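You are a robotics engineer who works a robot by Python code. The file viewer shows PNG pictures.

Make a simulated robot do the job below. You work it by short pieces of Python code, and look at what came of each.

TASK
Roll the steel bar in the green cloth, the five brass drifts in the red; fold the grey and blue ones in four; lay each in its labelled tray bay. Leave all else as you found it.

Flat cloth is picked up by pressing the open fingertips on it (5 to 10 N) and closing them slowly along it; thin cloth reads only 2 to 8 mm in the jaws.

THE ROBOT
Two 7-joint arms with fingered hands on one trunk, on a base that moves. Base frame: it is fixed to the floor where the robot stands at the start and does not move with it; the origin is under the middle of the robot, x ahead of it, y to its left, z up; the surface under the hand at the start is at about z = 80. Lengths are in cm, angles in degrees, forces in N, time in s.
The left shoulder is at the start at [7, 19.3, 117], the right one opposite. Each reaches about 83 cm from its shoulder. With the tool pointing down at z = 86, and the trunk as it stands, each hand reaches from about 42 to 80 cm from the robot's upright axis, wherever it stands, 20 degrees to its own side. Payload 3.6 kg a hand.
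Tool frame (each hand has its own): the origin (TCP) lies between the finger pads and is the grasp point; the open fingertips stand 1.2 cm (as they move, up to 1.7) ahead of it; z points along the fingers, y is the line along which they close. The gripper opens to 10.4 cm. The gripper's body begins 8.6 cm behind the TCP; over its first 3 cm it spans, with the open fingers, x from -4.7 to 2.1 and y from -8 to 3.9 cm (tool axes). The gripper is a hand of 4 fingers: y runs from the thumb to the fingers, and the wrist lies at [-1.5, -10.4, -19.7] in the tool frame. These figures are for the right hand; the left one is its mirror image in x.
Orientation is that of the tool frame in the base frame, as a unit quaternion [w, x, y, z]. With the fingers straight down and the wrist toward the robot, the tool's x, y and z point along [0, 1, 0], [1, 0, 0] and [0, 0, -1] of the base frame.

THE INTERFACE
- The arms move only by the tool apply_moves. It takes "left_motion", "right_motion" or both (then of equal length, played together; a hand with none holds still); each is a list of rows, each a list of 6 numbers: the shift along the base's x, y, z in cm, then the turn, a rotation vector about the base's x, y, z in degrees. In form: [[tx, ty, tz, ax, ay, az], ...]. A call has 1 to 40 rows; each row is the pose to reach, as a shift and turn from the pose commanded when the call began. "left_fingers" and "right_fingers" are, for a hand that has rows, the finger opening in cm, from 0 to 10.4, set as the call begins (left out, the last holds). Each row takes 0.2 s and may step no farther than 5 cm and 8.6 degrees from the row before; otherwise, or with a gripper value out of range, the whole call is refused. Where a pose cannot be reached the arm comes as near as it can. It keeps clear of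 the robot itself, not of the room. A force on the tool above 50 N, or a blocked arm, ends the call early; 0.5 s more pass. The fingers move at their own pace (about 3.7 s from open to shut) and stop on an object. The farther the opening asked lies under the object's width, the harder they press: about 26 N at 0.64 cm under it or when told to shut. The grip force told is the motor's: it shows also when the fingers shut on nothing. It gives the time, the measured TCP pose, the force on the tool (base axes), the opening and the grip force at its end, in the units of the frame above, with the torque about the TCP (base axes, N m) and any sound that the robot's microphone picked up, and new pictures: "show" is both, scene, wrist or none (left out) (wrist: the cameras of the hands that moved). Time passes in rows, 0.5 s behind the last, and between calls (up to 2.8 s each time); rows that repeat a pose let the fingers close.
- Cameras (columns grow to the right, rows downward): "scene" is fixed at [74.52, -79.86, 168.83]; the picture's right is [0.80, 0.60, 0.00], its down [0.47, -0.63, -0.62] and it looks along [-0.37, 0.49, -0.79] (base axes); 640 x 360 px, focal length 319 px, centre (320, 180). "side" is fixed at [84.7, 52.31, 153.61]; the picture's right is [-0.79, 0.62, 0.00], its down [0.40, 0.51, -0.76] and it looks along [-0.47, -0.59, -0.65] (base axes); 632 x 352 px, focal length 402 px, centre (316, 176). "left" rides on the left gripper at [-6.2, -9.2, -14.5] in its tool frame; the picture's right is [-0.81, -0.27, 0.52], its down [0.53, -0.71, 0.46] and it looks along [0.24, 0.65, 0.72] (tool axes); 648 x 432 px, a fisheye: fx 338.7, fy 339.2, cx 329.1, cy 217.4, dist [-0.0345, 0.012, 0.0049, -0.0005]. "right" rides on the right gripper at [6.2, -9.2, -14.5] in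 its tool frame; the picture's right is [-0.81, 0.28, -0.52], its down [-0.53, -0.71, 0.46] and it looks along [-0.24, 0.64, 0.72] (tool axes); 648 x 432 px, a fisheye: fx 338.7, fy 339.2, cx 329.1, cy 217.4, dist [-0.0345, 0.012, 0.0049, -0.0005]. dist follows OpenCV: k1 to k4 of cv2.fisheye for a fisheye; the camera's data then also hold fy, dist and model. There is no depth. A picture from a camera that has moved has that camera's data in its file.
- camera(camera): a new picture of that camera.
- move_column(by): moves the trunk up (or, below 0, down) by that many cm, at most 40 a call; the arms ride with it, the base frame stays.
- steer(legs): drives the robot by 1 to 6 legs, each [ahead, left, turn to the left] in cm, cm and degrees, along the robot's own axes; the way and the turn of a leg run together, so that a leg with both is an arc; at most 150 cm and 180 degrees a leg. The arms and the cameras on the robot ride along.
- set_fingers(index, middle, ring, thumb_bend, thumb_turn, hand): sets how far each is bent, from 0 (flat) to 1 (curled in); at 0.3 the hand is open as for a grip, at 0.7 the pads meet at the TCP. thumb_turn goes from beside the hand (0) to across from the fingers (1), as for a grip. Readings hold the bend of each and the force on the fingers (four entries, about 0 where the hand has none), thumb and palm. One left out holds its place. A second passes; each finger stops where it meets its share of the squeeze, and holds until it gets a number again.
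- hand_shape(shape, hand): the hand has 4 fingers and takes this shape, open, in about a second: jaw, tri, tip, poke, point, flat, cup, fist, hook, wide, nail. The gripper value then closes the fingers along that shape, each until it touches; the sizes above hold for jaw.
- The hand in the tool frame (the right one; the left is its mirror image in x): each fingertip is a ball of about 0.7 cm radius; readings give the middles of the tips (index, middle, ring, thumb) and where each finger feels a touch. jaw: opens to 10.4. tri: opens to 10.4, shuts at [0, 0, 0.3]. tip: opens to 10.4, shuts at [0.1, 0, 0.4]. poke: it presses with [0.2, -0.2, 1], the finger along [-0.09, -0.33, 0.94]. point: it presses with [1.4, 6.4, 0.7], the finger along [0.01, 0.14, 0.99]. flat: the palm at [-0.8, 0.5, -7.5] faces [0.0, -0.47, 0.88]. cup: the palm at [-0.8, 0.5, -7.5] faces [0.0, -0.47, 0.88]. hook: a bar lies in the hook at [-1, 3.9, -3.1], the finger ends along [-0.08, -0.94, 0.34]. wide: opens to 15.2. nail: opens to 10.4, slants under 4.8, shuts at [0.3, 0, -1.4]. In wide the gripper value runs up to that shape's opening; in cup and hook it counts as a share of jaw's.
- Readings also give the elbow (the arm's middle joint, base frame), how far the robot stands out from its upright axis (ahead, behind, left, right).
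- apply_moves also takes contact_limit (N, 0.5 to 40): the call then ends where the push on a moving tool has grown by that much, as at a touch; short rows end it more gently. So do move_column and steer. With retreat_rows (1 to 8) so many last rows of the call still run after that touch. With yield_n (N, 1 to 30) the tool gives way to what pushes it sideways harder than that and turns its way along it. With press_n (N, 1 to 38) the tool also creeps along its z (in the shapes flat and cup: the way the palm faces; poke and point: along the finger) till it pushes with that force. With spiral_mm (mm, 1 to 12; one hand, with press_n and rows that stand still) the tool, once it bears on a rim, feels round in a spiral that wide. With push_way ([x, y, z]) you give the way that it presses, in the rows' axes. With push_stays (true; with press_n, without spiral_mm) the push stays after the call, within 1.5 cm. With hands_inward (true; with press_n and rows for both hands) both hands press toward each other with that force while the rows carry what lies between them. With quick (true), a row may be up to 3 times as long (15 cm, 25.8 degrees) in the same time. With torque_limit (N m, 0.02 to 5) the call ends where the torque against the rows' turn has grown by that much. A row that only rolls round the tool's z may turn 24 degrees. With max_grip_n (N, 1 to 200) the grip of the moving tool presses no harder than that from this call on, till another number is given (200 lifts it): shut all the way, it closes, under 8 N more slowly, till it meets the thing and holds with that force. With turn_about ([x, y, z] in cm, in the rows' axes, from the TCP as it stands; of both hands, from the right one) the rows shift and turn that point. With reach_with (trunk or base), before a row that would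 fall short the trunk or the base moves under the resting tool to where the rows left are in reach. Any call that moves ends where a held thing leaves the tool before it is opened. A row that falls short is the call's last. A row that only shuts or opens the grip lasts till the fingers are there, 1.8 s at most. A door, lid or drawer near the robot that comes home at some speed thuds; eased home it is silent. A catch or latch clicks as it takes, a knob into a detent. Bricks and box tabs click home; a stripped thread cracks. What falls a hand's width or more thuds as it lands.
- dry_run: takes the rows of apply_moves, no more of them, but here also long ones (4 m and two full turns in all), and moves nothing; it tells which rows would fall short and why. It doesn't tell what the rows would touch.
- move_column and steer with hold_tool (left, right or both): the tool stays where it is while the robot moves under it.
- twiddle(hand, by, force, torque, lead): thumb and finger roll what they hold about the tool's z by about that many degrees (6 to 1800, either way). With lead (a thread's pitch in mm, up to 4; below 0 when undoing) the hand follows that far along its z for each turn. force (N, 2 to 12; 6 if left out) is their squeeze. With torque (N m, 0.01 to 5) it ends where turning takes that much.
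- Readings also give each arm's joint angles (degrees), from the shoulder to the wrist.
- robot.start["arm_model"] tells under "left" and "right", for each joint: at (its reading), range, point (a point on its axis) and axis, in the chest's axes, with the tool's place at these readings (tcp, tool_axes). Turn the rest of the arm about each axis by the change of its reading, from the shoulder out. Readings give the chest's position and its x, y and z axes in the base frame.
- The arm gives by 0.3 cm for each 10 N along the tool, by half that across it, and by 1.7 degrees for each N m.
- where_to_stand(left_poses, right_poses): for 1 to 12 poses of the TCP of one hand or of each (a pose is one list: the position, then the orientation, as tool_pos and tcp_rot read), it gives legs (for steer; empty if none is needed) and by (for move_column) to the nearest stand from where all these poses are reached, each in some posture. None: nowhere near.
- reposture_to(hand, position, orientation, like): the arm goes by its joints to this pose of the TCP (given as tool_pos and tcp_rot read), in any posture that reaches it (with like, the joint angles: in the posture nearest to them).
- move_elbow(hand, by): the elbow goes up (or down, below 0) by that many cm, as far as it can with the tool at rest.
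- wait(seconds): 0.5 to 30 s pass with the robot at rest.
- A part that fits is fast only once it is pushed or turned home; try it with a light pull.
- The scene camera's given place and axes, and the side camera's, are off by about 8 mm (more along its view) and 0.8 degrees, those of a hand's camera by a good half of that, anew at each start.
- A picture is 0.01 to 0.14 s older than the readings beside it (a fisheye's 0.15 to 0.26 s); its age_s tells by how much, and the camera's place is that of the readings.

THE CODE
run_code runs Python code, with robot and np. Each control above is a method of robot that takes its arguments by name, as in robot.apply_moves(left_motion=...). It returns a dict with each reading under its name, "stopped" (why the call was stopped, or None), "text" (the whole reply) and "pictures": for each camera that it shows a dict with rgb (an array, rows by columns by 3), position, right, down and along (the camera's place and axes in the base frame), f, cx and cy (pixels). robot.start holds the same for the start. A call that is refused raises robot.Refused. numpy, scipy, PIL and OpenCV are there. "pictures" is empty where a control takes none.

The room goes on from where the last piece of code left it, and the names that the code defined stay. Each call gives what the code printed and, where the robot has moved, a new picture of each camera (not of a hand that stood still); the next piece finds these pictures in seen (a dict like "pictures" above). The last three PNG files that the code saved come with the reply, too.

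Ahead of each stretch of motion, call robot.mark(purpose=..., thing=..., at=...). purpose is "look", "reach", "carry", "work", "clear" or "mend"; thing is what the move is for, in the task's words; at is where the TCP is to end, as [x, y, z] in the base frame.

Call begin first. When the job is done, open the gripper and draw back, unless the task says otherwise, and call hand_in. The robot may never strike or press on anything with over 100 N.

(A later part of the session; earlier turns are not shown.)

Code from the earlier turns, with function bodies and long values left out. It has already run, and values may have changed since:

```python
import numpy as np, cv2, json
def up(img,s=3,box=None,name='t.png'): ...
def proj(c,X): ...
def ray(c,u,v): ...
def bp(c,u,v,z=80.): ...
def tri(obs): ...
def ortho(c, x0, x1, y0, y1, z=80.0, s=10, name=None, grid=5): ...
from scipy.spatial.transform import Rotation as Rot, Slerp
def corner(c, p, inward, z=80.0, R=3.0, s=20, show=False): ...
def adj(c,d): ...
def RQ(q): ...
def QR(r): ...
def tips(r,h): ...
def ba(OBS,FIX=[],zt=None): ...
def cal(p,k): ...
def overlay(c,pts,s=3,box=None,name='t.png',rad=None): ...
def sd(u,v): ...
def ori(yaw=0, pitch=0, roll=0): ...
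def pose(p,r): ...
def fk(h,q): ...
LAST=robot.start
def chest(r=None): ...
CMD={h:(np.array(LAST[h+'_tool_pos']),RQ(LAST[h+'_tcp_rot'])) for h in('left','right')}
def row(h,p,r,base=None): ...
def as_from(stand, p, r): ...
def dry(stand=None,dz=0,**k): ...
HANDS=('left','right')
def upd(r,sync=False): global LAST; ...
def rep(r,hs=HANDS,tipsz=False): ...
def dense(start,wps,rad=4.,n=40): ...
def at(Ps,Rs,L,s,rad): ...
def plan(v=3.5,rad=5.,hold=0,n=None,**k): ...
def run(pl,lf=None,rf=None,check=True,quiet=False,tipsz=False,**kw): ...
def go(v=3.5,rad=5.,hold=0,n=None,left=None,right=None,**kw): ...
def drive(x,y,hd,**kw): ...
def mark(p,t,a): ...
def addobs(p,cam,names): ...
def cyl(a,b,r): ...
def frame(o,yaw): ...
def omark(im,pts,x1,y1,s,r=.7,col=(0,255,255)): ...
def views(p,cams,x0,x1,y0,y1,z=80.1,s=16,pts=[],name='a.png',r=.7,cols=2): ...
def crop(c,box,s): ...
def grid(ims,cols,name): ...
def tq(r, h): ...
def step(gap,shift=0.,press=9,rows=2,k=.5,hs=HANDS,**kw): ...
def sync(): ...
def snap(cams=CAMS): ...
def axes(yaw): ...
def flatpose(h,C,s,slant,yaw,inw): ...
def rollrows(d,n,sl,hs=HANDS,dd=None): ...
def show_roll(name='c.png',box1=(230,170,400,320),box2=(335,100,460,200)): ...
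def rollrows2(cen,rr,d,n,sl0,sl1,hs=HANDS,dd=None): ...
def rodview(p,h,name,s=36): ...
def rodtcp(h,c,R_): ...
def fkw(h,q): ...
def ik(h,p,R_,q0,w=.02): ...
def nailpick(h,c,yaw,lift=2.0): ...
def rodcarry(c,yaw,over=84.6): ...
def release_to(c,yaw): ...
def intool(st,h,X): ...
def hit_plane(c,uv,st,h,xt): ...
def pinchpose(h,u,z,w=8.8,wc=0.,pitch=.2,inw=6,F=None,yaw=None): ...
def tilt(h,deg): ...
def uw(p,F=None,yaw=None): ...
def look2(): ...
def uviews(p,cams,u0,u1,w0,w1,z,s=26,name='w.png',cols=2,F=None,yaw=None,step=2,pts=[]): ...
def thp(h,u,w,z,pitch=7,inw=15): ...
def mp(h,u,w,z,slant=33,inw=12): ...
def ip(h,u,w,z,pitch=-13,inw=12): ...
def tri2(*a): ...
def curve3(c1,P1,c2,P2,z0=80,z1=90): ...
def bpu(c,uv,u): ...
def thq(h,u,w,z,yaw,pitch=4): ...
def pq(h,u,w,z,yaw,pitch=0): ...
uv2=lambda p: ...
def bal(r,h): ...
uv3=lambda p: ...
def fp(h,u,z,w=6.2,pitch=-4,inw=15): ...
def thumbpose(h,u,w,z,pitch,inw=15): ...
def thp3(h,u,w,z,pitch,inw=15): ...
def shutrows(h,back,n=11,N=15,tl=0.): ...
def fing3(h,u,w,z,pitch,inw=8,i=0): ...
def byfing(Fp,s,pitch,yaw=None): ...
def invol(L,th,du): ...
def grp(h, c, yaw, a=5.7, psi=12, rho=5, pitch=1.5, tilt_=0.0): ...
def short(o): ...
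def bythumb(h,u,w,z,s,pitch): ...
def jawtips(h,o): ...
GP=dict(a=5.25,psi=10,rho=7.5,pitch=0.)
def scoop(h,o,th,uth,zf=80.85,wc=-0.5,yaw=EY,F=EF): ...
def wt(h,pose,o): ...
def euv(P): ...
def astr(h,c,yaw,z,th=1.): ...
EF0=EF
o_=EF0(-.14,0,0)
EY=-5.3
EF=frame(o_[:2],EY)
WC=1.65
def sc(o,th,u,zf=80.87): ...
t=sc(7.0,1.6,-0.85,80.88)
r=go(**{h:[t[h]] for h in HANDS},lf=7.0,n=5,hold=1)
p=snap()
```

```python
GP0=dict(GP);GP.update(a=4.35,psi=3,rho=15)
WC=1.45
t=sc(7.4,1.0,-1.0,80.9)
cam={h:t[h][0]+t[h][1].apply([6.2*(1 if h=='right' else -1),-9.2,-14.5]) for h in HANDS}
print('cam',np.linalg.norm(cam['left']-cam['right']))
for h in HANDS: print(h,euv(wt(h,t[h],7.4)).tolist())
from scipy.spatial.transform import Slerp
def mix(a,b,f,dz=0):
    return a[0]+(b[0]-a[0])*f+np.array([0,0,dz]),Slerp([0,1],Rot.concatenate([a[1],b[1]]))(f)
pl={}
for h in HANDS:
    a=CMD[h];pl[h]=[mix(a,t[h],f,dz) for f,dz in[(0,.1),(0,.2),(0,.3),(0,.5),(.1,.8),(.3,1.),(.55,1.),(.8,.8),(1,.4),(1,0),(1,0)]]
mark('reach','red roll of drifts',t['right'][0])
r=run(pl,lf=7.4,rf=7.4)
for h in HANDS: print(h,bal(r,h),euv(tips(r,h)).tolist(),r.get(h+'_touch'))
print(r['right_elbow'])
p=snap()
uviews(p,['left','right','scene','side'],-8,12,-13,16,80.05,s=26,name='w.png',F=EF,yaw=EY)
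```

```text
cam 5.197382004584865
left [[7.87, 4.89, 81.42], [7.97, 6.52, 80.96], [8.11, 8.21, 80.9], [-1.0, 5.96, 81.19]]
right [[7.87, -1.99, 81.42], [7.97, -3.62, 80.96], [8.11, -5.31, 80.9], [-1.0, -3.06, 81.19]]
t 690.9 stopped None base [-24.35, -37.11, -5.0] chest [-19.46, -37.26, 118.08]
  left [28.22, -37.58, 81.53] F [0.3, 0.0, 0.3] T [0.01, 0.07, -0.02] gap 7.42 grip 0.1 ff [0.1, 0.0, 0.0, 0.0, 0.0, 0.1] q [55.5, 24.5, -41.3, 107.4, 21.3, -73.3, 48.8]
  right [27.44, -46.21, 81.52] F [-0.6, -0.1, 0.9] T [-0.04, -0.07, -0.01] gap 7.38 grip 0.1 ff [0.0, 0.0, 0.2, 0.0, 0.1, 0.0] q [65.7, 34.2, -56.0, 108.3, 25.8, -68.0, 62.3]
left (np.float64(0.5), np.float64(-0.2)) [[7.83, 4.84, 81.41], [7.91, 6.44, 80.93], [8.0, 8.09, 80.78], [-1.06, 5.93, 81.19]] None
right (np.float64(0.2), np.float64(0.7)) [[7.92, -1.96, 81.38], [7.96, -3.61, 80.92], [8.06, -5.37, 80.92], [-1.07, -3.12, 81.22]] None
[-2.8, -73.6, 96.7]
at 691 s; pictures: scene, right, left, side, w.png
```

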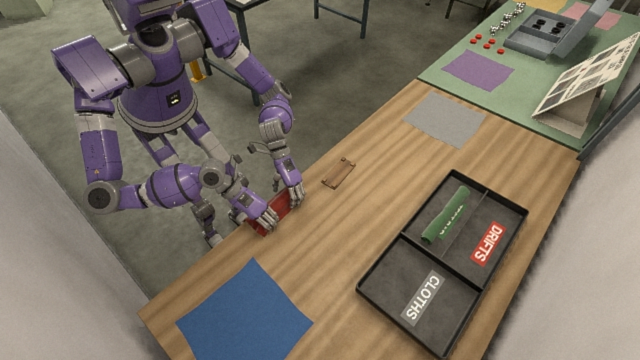

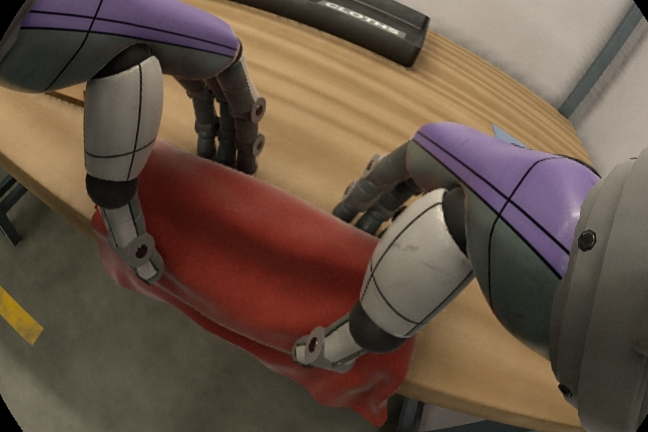

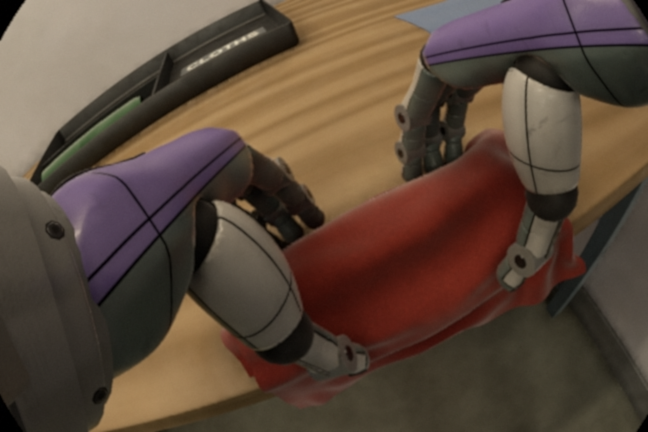

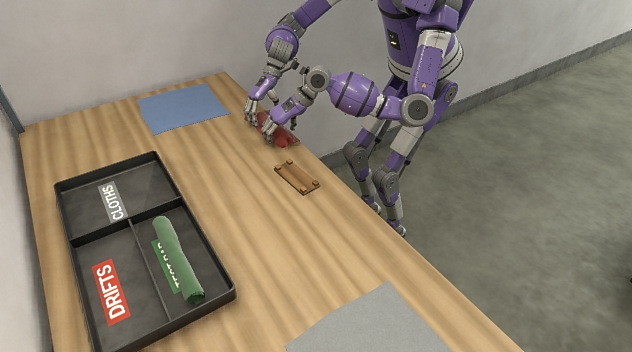

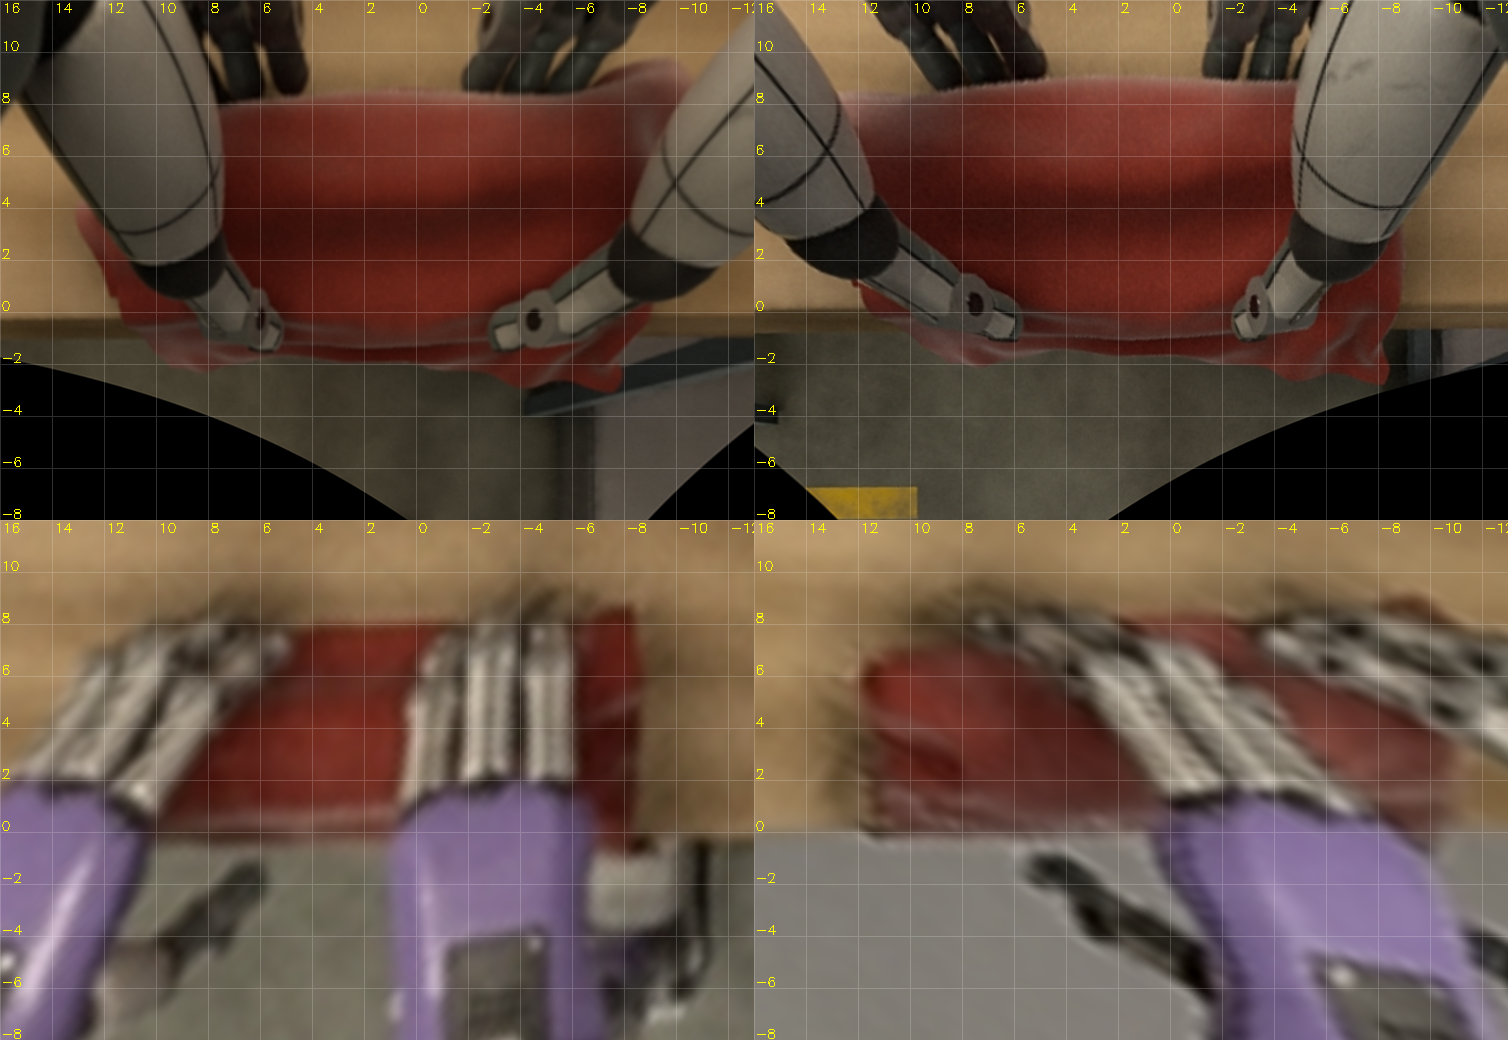

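```python
ths=[3,6,9,12,15,17.5,18.5]
pl={h:[sc(7.4,th,-.98,80.88)[h] for th in ths] for h in HANDS}
mark('work','red roll of drifts',pl['right'][-1][0])
r=run(pl,contact_limit=8)
for h in HANDS: print(h,euv(tips(r,h)).tolist(),r.get(h+'_touch'))
print(r['right_elbow'])
p=snap()
grid([crop(p['left'],(220,60,648,432),2.2),crop(p['right'],(20,60,448,432),2.2)],2,'c.png')
grid([crop(p['side'],(225,95,315,165),10),crop(p['scene'],(225,175,315,250),10)],2,'d.png')
```

```text
t 692.8 stopped None base [-24.35, -37.11, -5.0] chest [-19.46, -37.25, 118.07]
  left [27.94, -37.51, 80.15] F [-0.3, 0.0, 0.4] T [0.04, 0.09, -0.02] gap 7.38 grip 0.1 ff [0.0, 0.0, 0.1, 0.0, 0.1, 0.0] q [43.8, 26.3, -42.2, 112.0, -0.8, -55.9, 53.5]
  right [27.17, -46.16, 80.12] F [0.2, 0.0, 1.9] T [-0.05, -0.01, -0.03] gap 7.42 grip 0.0 ff [0.1, 0.0, 0.1, 0.1, 0.1, 0.0] q [54.8, 36.1, -57.4, 112.7, -1.9, -56.3, 70.8]
left [[7.38, 4.9, 81.37], [7.59, 6.5, 80.93], [7.71, 8.16, 80.81], [-1.03, 5.95, 78.47]] None
right [[7.48, -1.93, 81.35], [7.57, -3.54, 80.93], [7.87, -5.41, 80.91], [-1.03, -3.11, 78.46]] None
[-7.3, -74.1, 94.1]
at 693 s; pictures: scene, right, left, side, c.png, d.png
```

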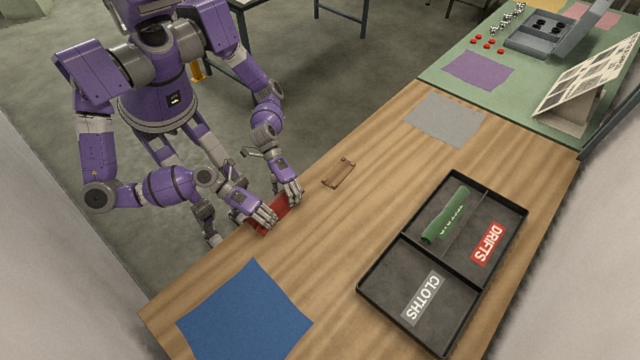

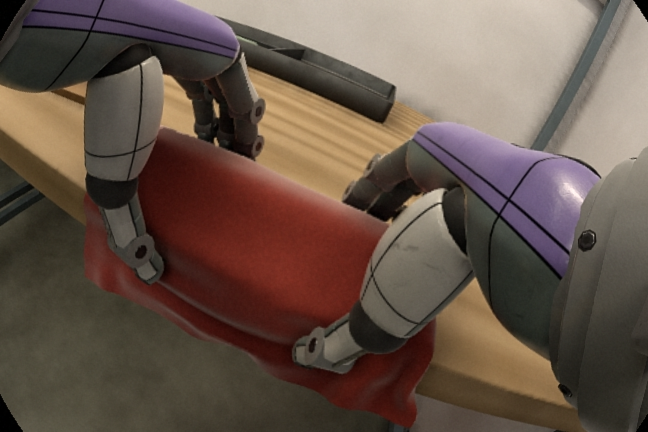

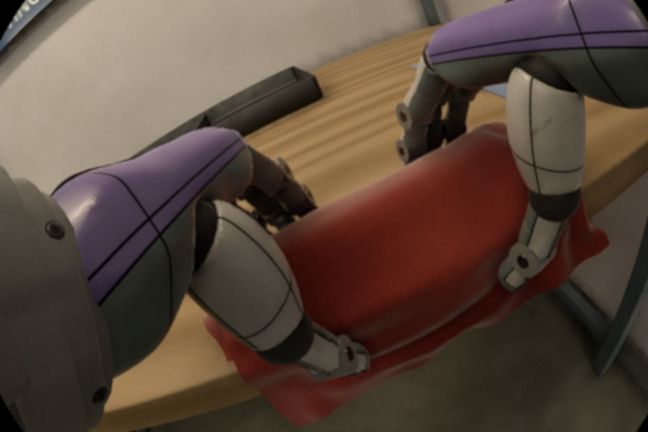

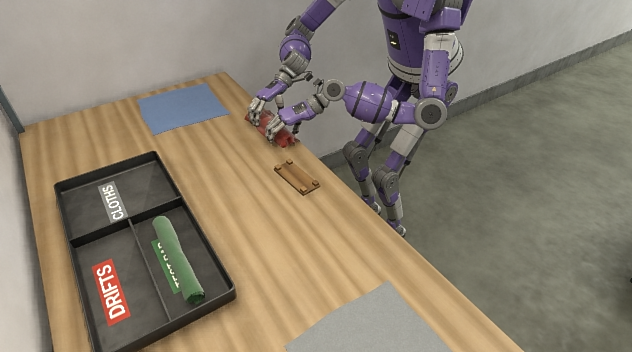

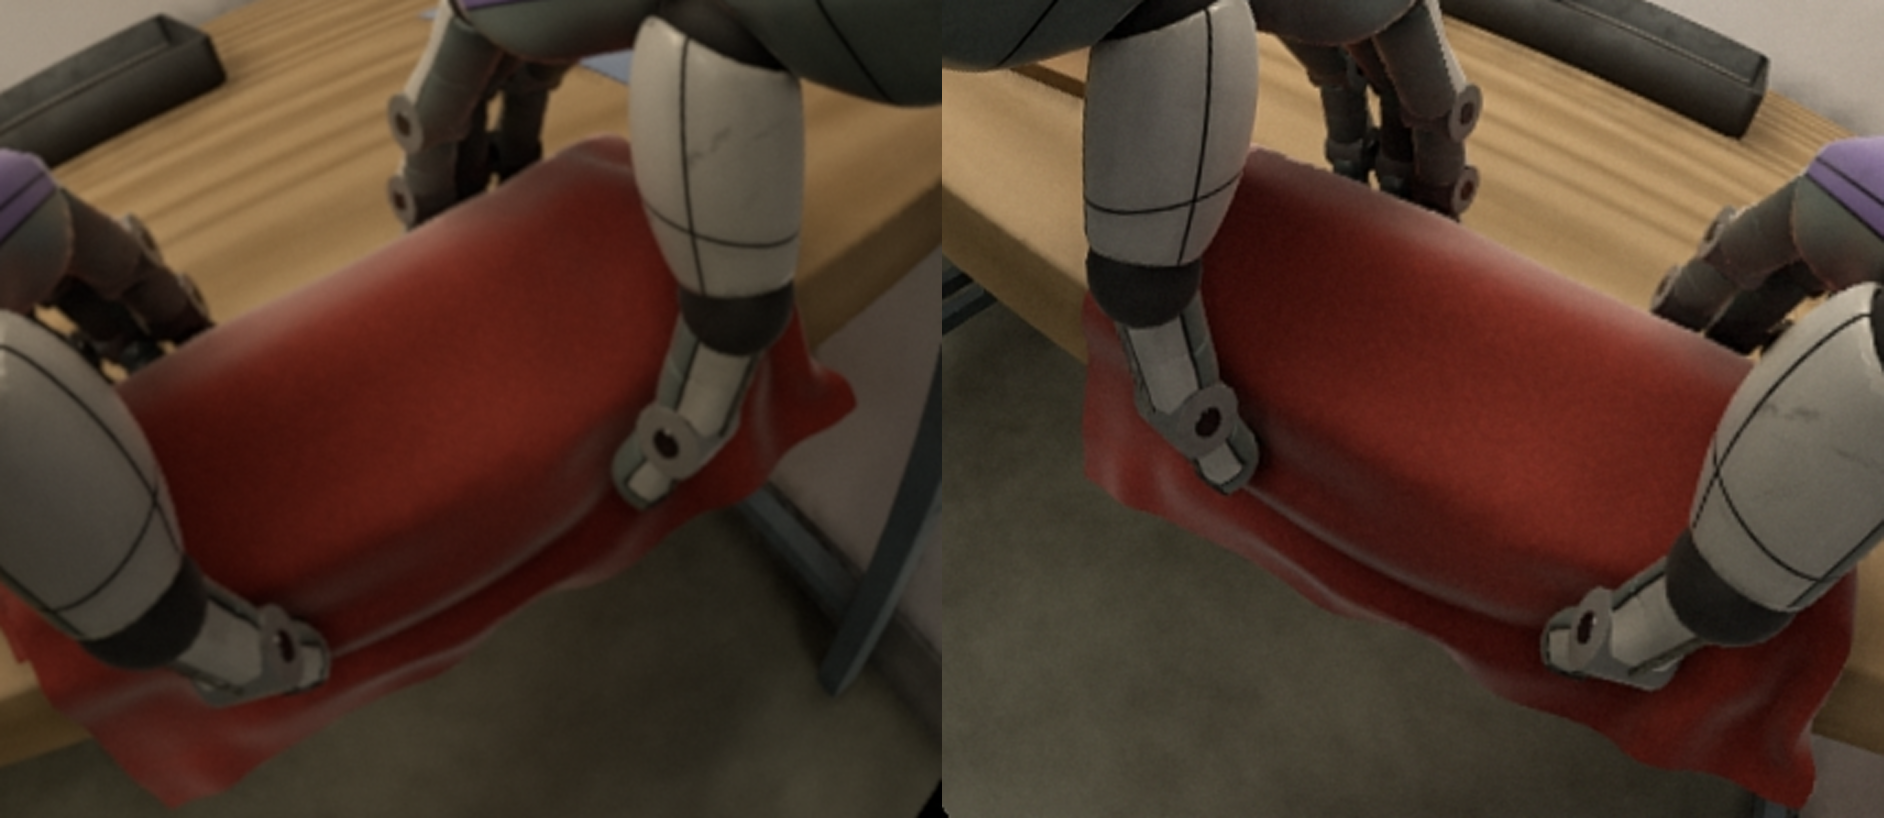

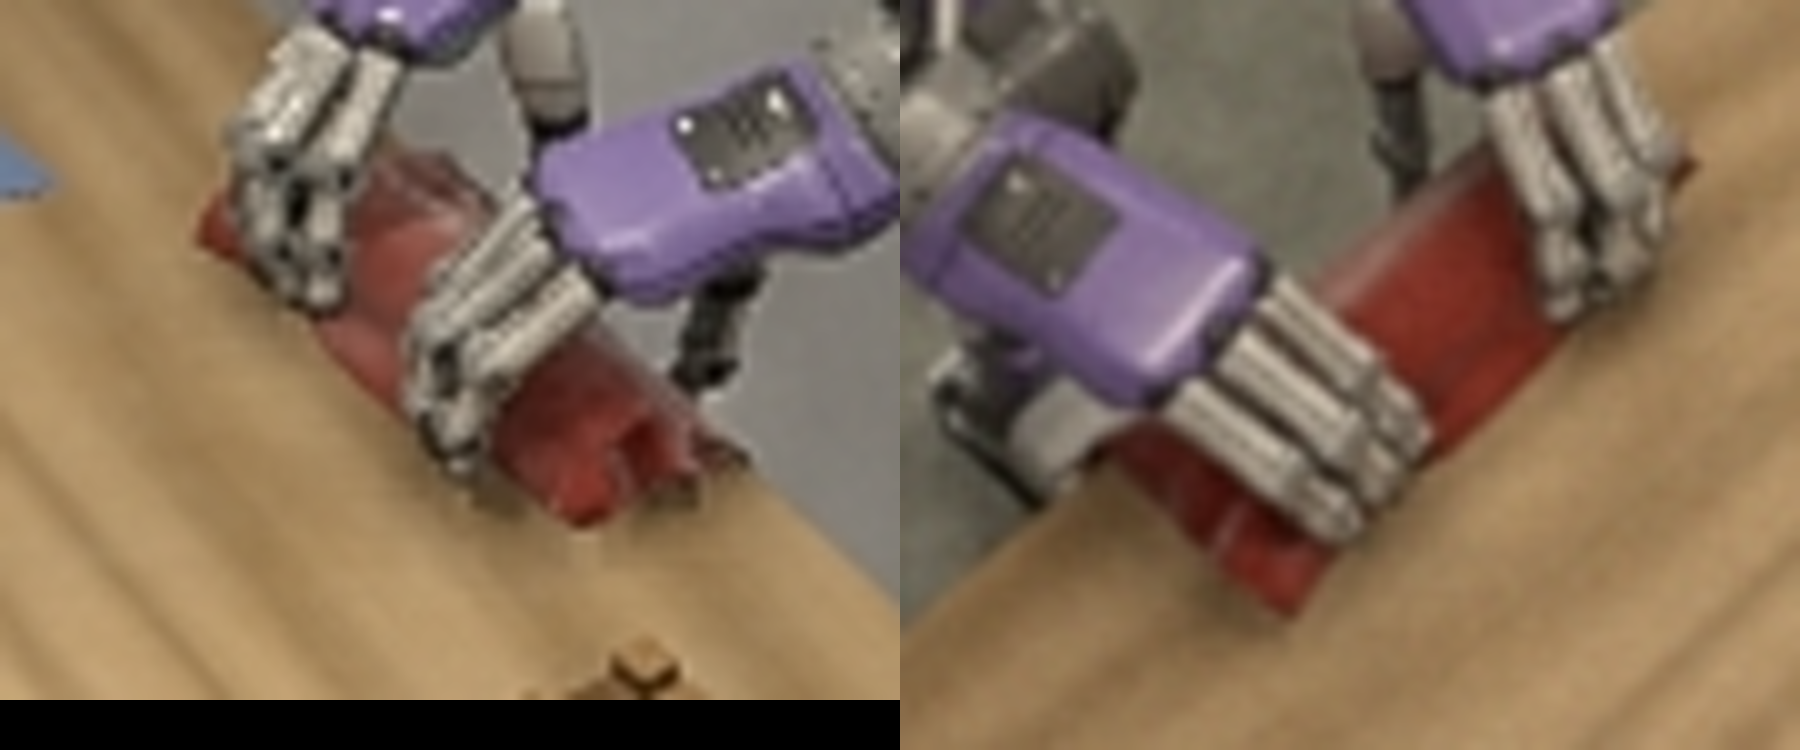

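```python
from scipy.optimize import brentq
def thfor(o,zt,zf=80.88): return brentq(lambda th: wt('right',sc(o,th,-1,zf)['right'],o)[3,2]-zt,0,70)
for o in (7.4,5.8,4.4,3.2,2.2): th=thfor(o,78.45);print(o,round(th,1),euv(wt('right',sc(o,th,-1)['right'],o)).tolist())
def stage(o0,o1,zt=78.45,u=-.98,zf=80.88,n=3,hold=1,**kw):
    os_=[o0+(o1-o0)*(i+1)/n for i in range(n)]+[o1]*hold
    pl={h:[sc(o,thfor(o,zt,zf),u,zf)[h] for o in os_] for h in HANDS}
    r=run(pl,lf=o1,rf=o1,**kw)
    for h in HANDS: print(h,euv(tips(r,h)).tolist(),r.get(h+'_touch'))
    print(r['right_elbow']);return r
def look3():
    p=snap()
    grid([crop(p['left'],(220,60,648,432),2.2),crop(p['right'],(20,60,448,432),2.2)],2,'c.png')
    grid([crop(p['side'],(225,95,315,165),10),crop(p['scene'],(225,175,315,250),10)],2,'d.png');return p
r=stage(7.4,5.6,max_grip_n=8)
p=look3()
```

```text
7.4 18.3 [[7.4, -1.99, 81.3], [7.63, -3.62, 80.88], [7.78, -5.31, 80.87], [-1.0, -3.06, 78.44]]
5.8 22.3 [[5.7, -2.03, 81.27], [5.96, -3.67, 80.87], [6.11, -5.35, 80.87], [-1.0, -3.02, 78.44]]
4.4 27.7 [[4.17, -2.07, 81.25], [4.46, -3.7, 80.87], [4.61, -5.39, 80.88], [-1.0, -2.98, 78.44]]
3.2 35.2 [[2.78, -2.1, 81.2], [3.12, -3.73, 80.87], [3.27, -5.42, 80.9], [-1.0, -2.95, 78.44]]
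2.2 45.8 [[1.51, -2.13, 81.14], [1.91, -3.76, 80.87], [2.05, -5.45, 80.93], [-1.0, -2.92, 78.44]]
t 694.1 stopped None base [-24.36, -37.11, -5.0] chest [-19.56, -37.25, 118.08]
  left [26.83, -37.46, 80.21] F [-1.8, 0.2, 1.9] T [0.05, 0.05, -0.03] gap 5.18 grip 4.0 ff [0.1, 0.1, 1.3, 0.0, 0.3, 0.1] q [40.1, 27.0, -42.6, 114.1, -7.7, -52.5, 56.1]
  right [25.94, -46.04, 80.18] F [-3.1, 0.4, 2.4] T [-0.08, -0.02, 0.0] gap 5.18 grip 4.6 ff [0.1, 0.0, 1.1, 0.0, 0.3, 0.0] q [50.5, 36.7, -56.9, 115.0, -10.1, -54.5, 73.3]
left [[5.03, 4.88, 81.14], [5.38, 6.55, 81.03], [5.42, 8.13, 80.73], [-0.89, 5.82, 78.6]] [None, None, [3.11, 3.13, 0.88], None]
right [[5.11, -2.05, 81.21], [5.39, -3.7, 80.89], [5.37, -5.3, 80.84], [-0.96, -2.97, 78.55]] [None, None, [-3.01, 3.28, 0.82], None]
[-9.1, -74.2, 93.3]
at 696 s; pictures: scene, right, left, side, c.png, d.png
```

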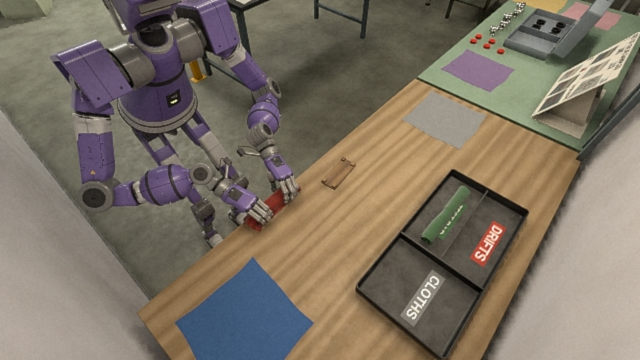

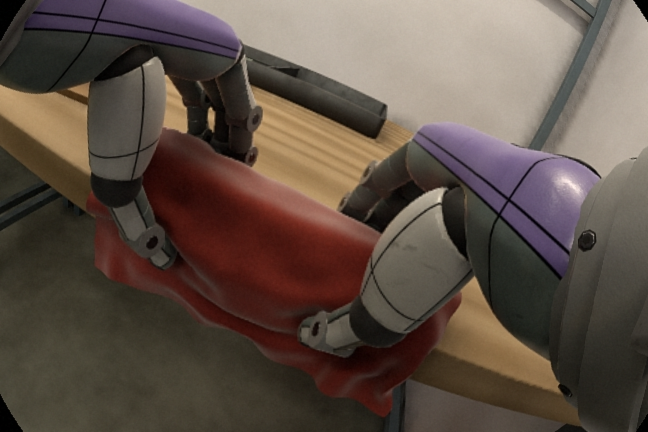

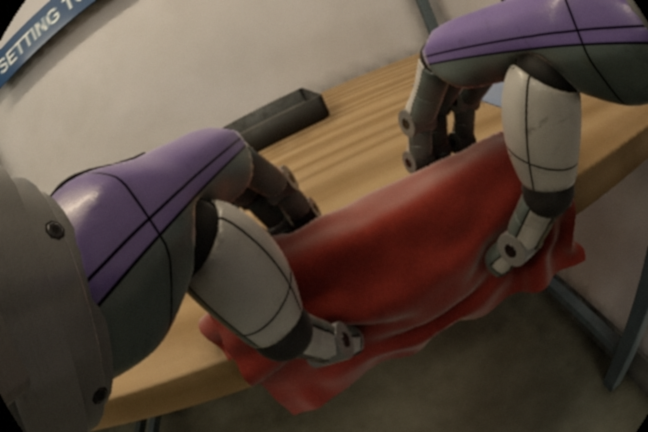

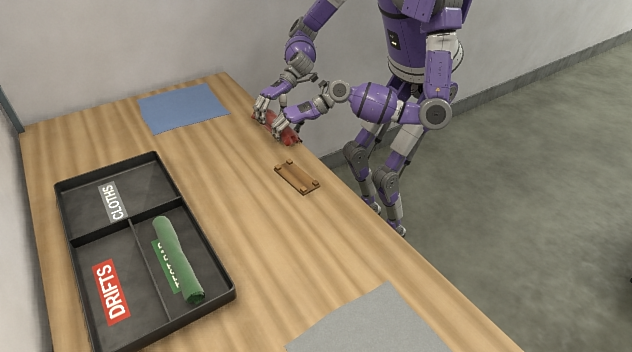

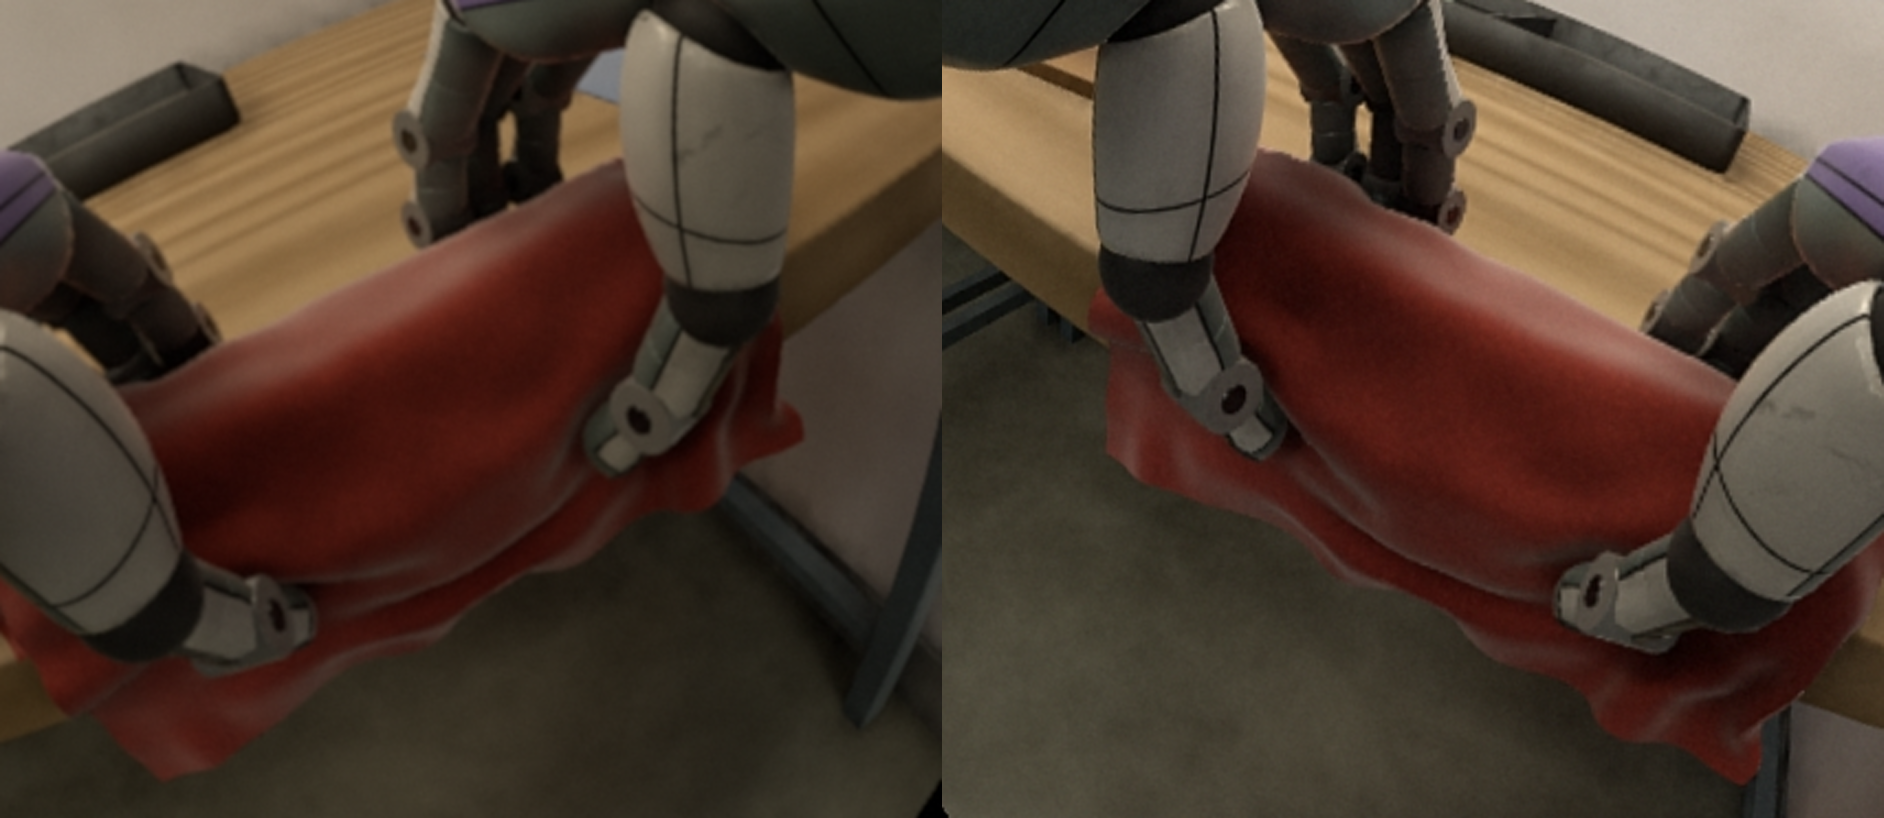

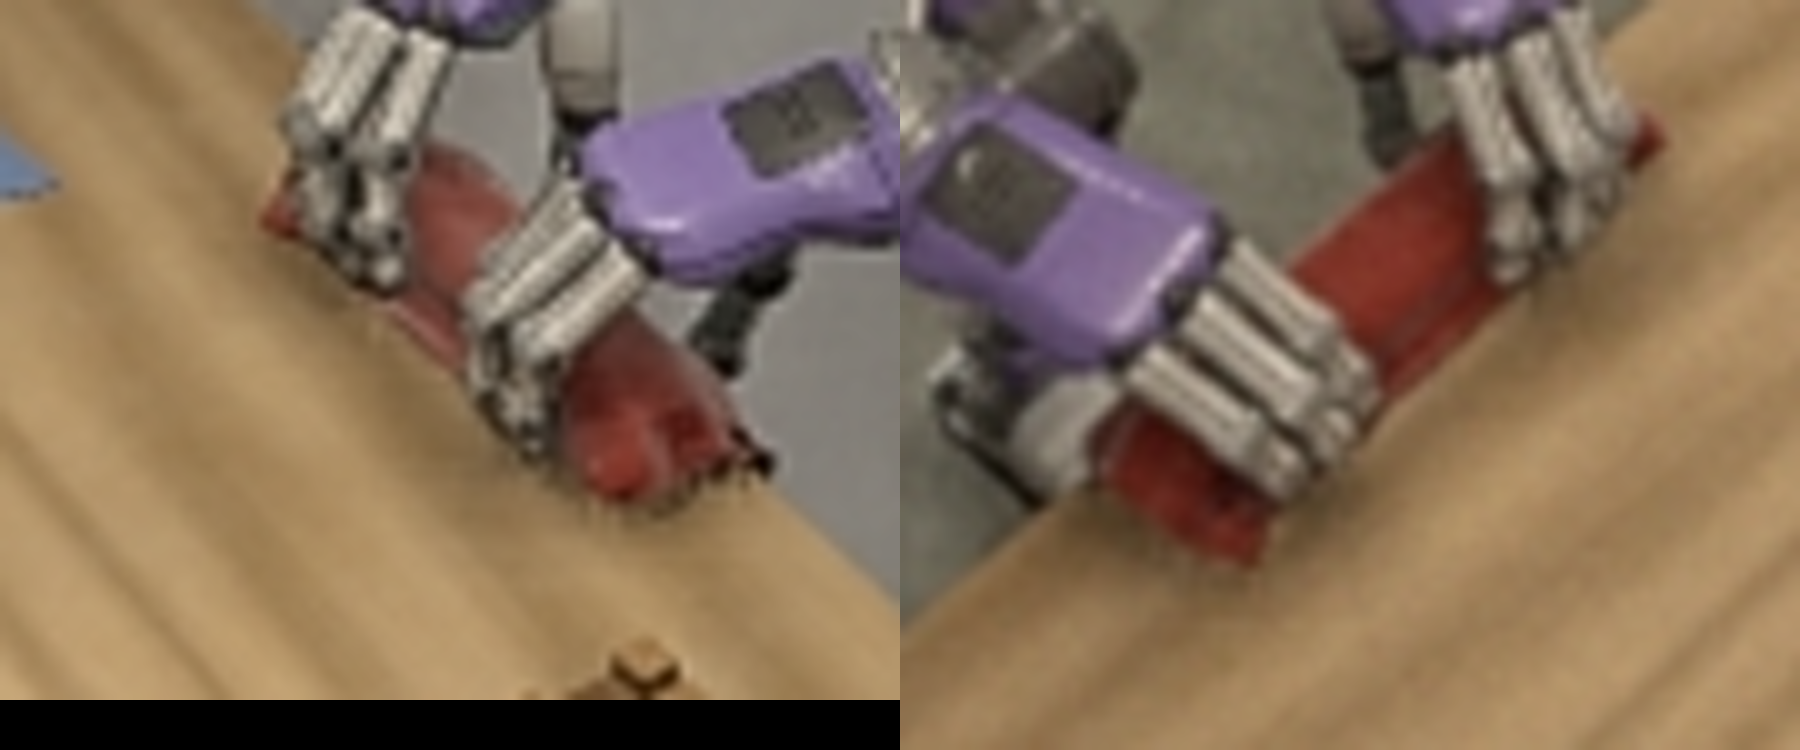

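```python
r=stage(5.4,3.9,u=-1.02,zf=80.92)
p=look3()
```

```text
t 702.0 stopped None base [-24.35, -37.11, -5.0] chest [-19.49, -37.24, 118.08]
  left [25.93, -37.33, 80.14] F [-0.2, -0.7, 2.5] T [0.08, -0.02, -0.01] gap 3.56 grip 1.0 ff [0.1, 0.0, 2.3, 0.1, 0.0, 0.0] q [32.8, 26.1, -40.7, 114.7, -21.4, -43.5, 59.9]
  right [25.15, -46.0, 80.15] F [-1.3, 1.2, 3.0] T [-0.07, -0.08, 0.05] gap 3.74 grip 0.9 ff [0.0, 0.0, 0.3, 0.0, 0.1, 0.1] q [43.4, 36.1, -55.3, 115.4, -26.3, -49.5, 78.6]
left [[3.3, 4.97, 81.2], [3.72, 6.62, 80.83], [3.54, 8.32, 80.7], [-1.08, 5.85, 78.4]] [None, None, [3.06, 2.13, 0.84], None]
right [[3.41, -2.11, 81.19], [3.76, -3.77, 80.97], [3.65, -5.43, 80.87], [-1.0, -2.97, 78.45]] [None, None, [-3.09, 2.3, 0.81], None]
[-12.0, -73.7, 91.9]
at 703 s; pictures: scene, right, left, side, c.png, d.png
```

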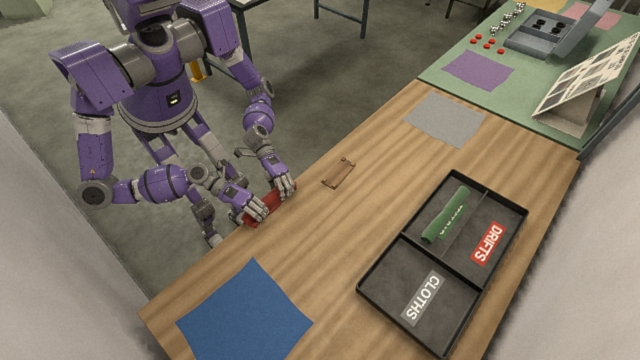

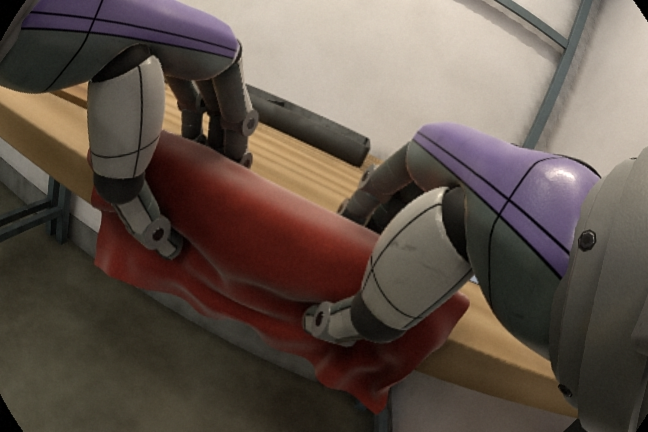

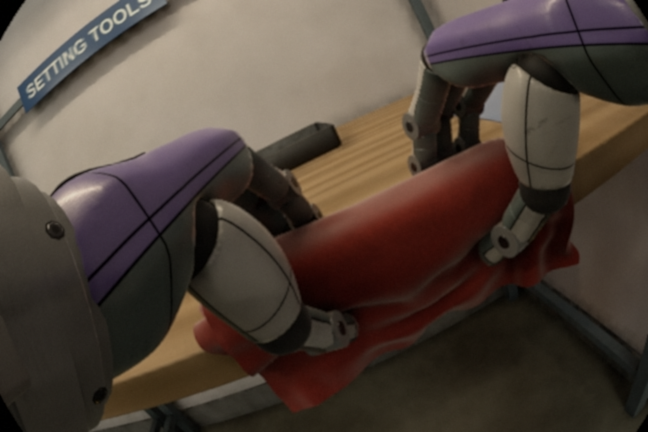

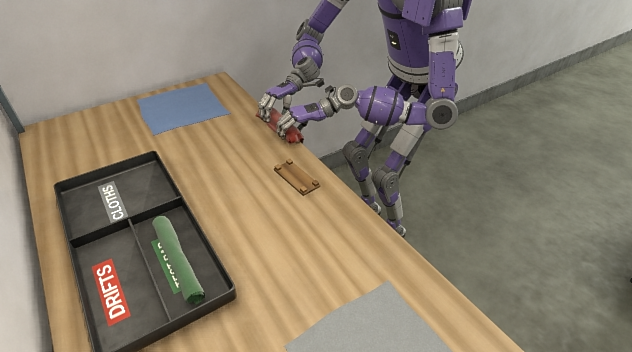

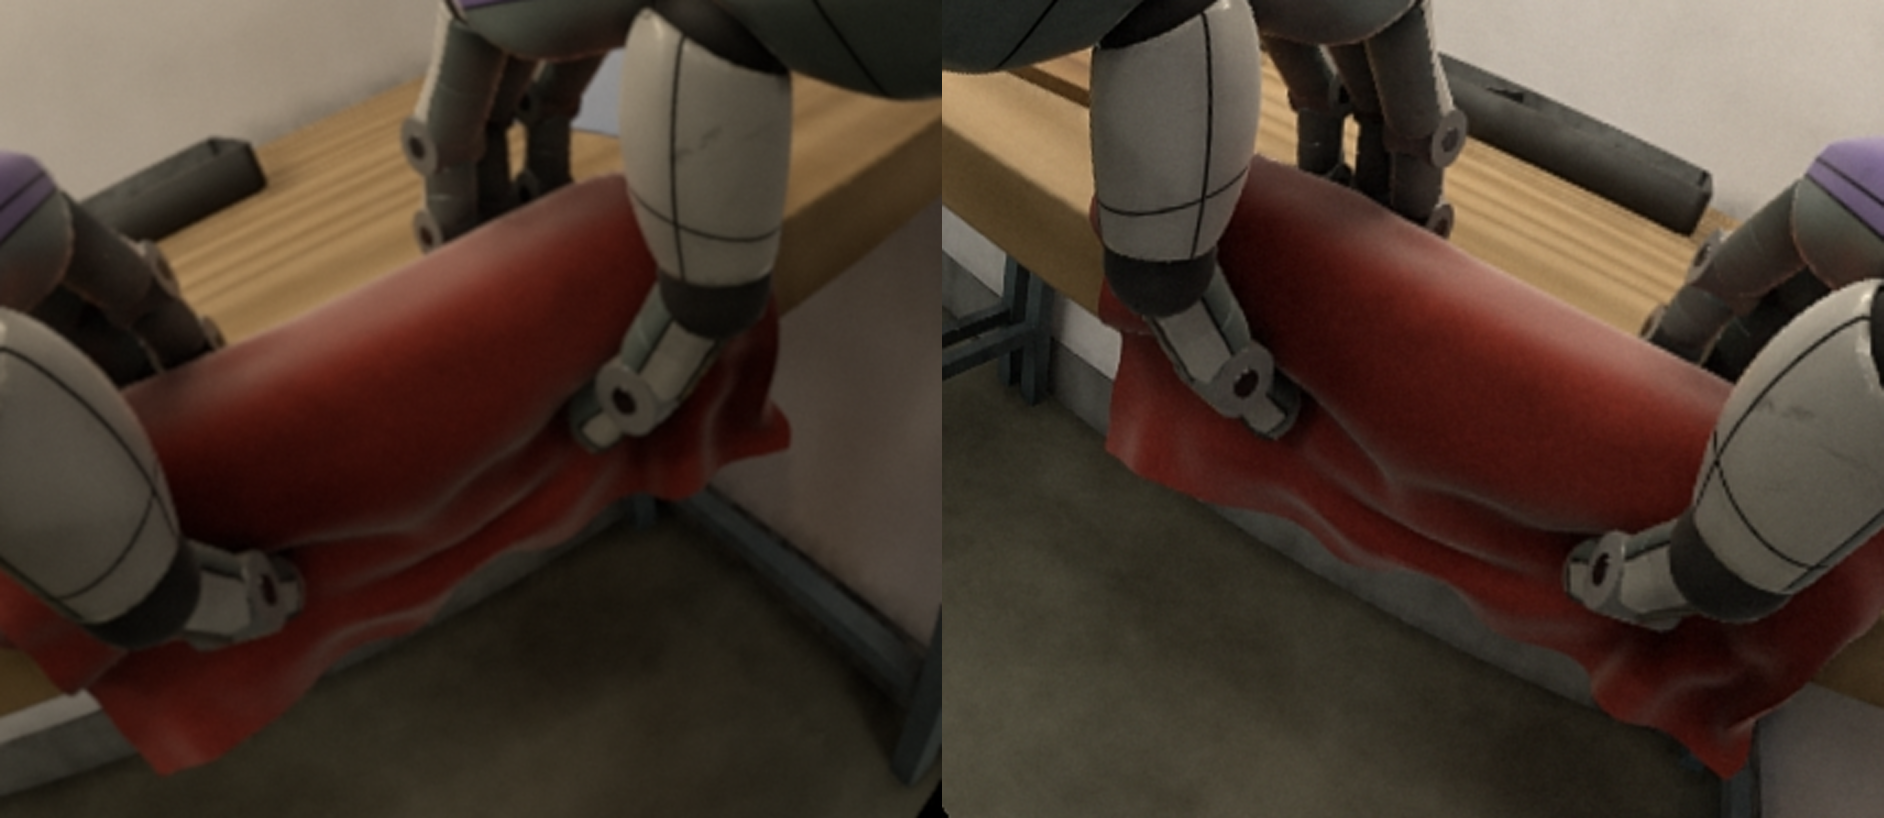

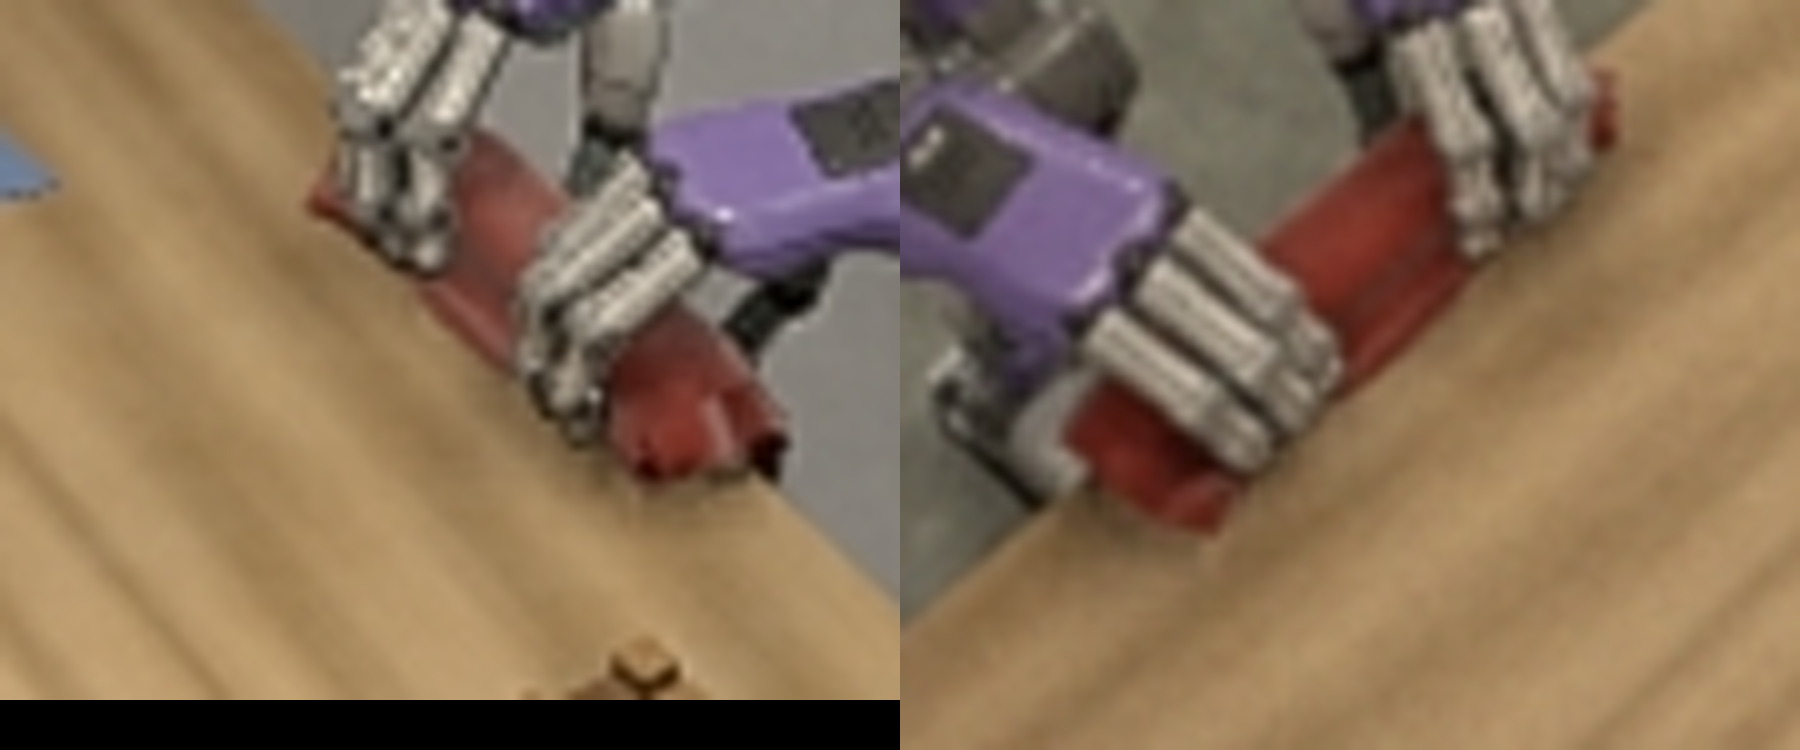

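```python
r=stage(3.7,2.4,u=-1.02,zf=80.93,n=4)
p=look3()
```

```text
t 704.0 stopped None base [-24.35, -37.11, -5.0] chest [-19.44, -37.26, 118.03]
  left [25.0, -37.26, 80.04] F [1.2, -0.8, 0.9] T [0.05, 0.07, -0.01] gap 3.13 grip 3.6 ff [0.4, 0.0, 0.0, 0.0, 0.0, 0.1] q [21.2, 19.3, -33.3, 111.1, -48.6, -26.0, 70.3]
  right [24.23, -45.95, 80.0] F [-0.5, 0.0, 2.2] T [0.0, 0.01, 0.02] gap 3.38 grip 7.5 ff [0.4, 0.1, 0.0, 0.0, 0.0, 0.0] q [33.7, 33.4, -52.0, 111.4, -56.0, -41.1, 93.1]
left [[1.96, 4.97, 81.46], [2.32, 6.61, 81.11], [2.29, 8.28, 81.16], [-1.3, 5.82, 78.28]] [[-0.68, 1.71, 0.31], None, None, None]
right [[2.19, -2.14, 81.53], [2.39, -3.7, 81.24], [2.44, -5.47, 81.22], [-1.07, -2.93, 78.49]] [[0.7, 1.96, 0.11], None, None, None]
[-16.1, -72.2, 90.1]
at 706 s; pictures: scene, right, left, side, c.png, d.png
```

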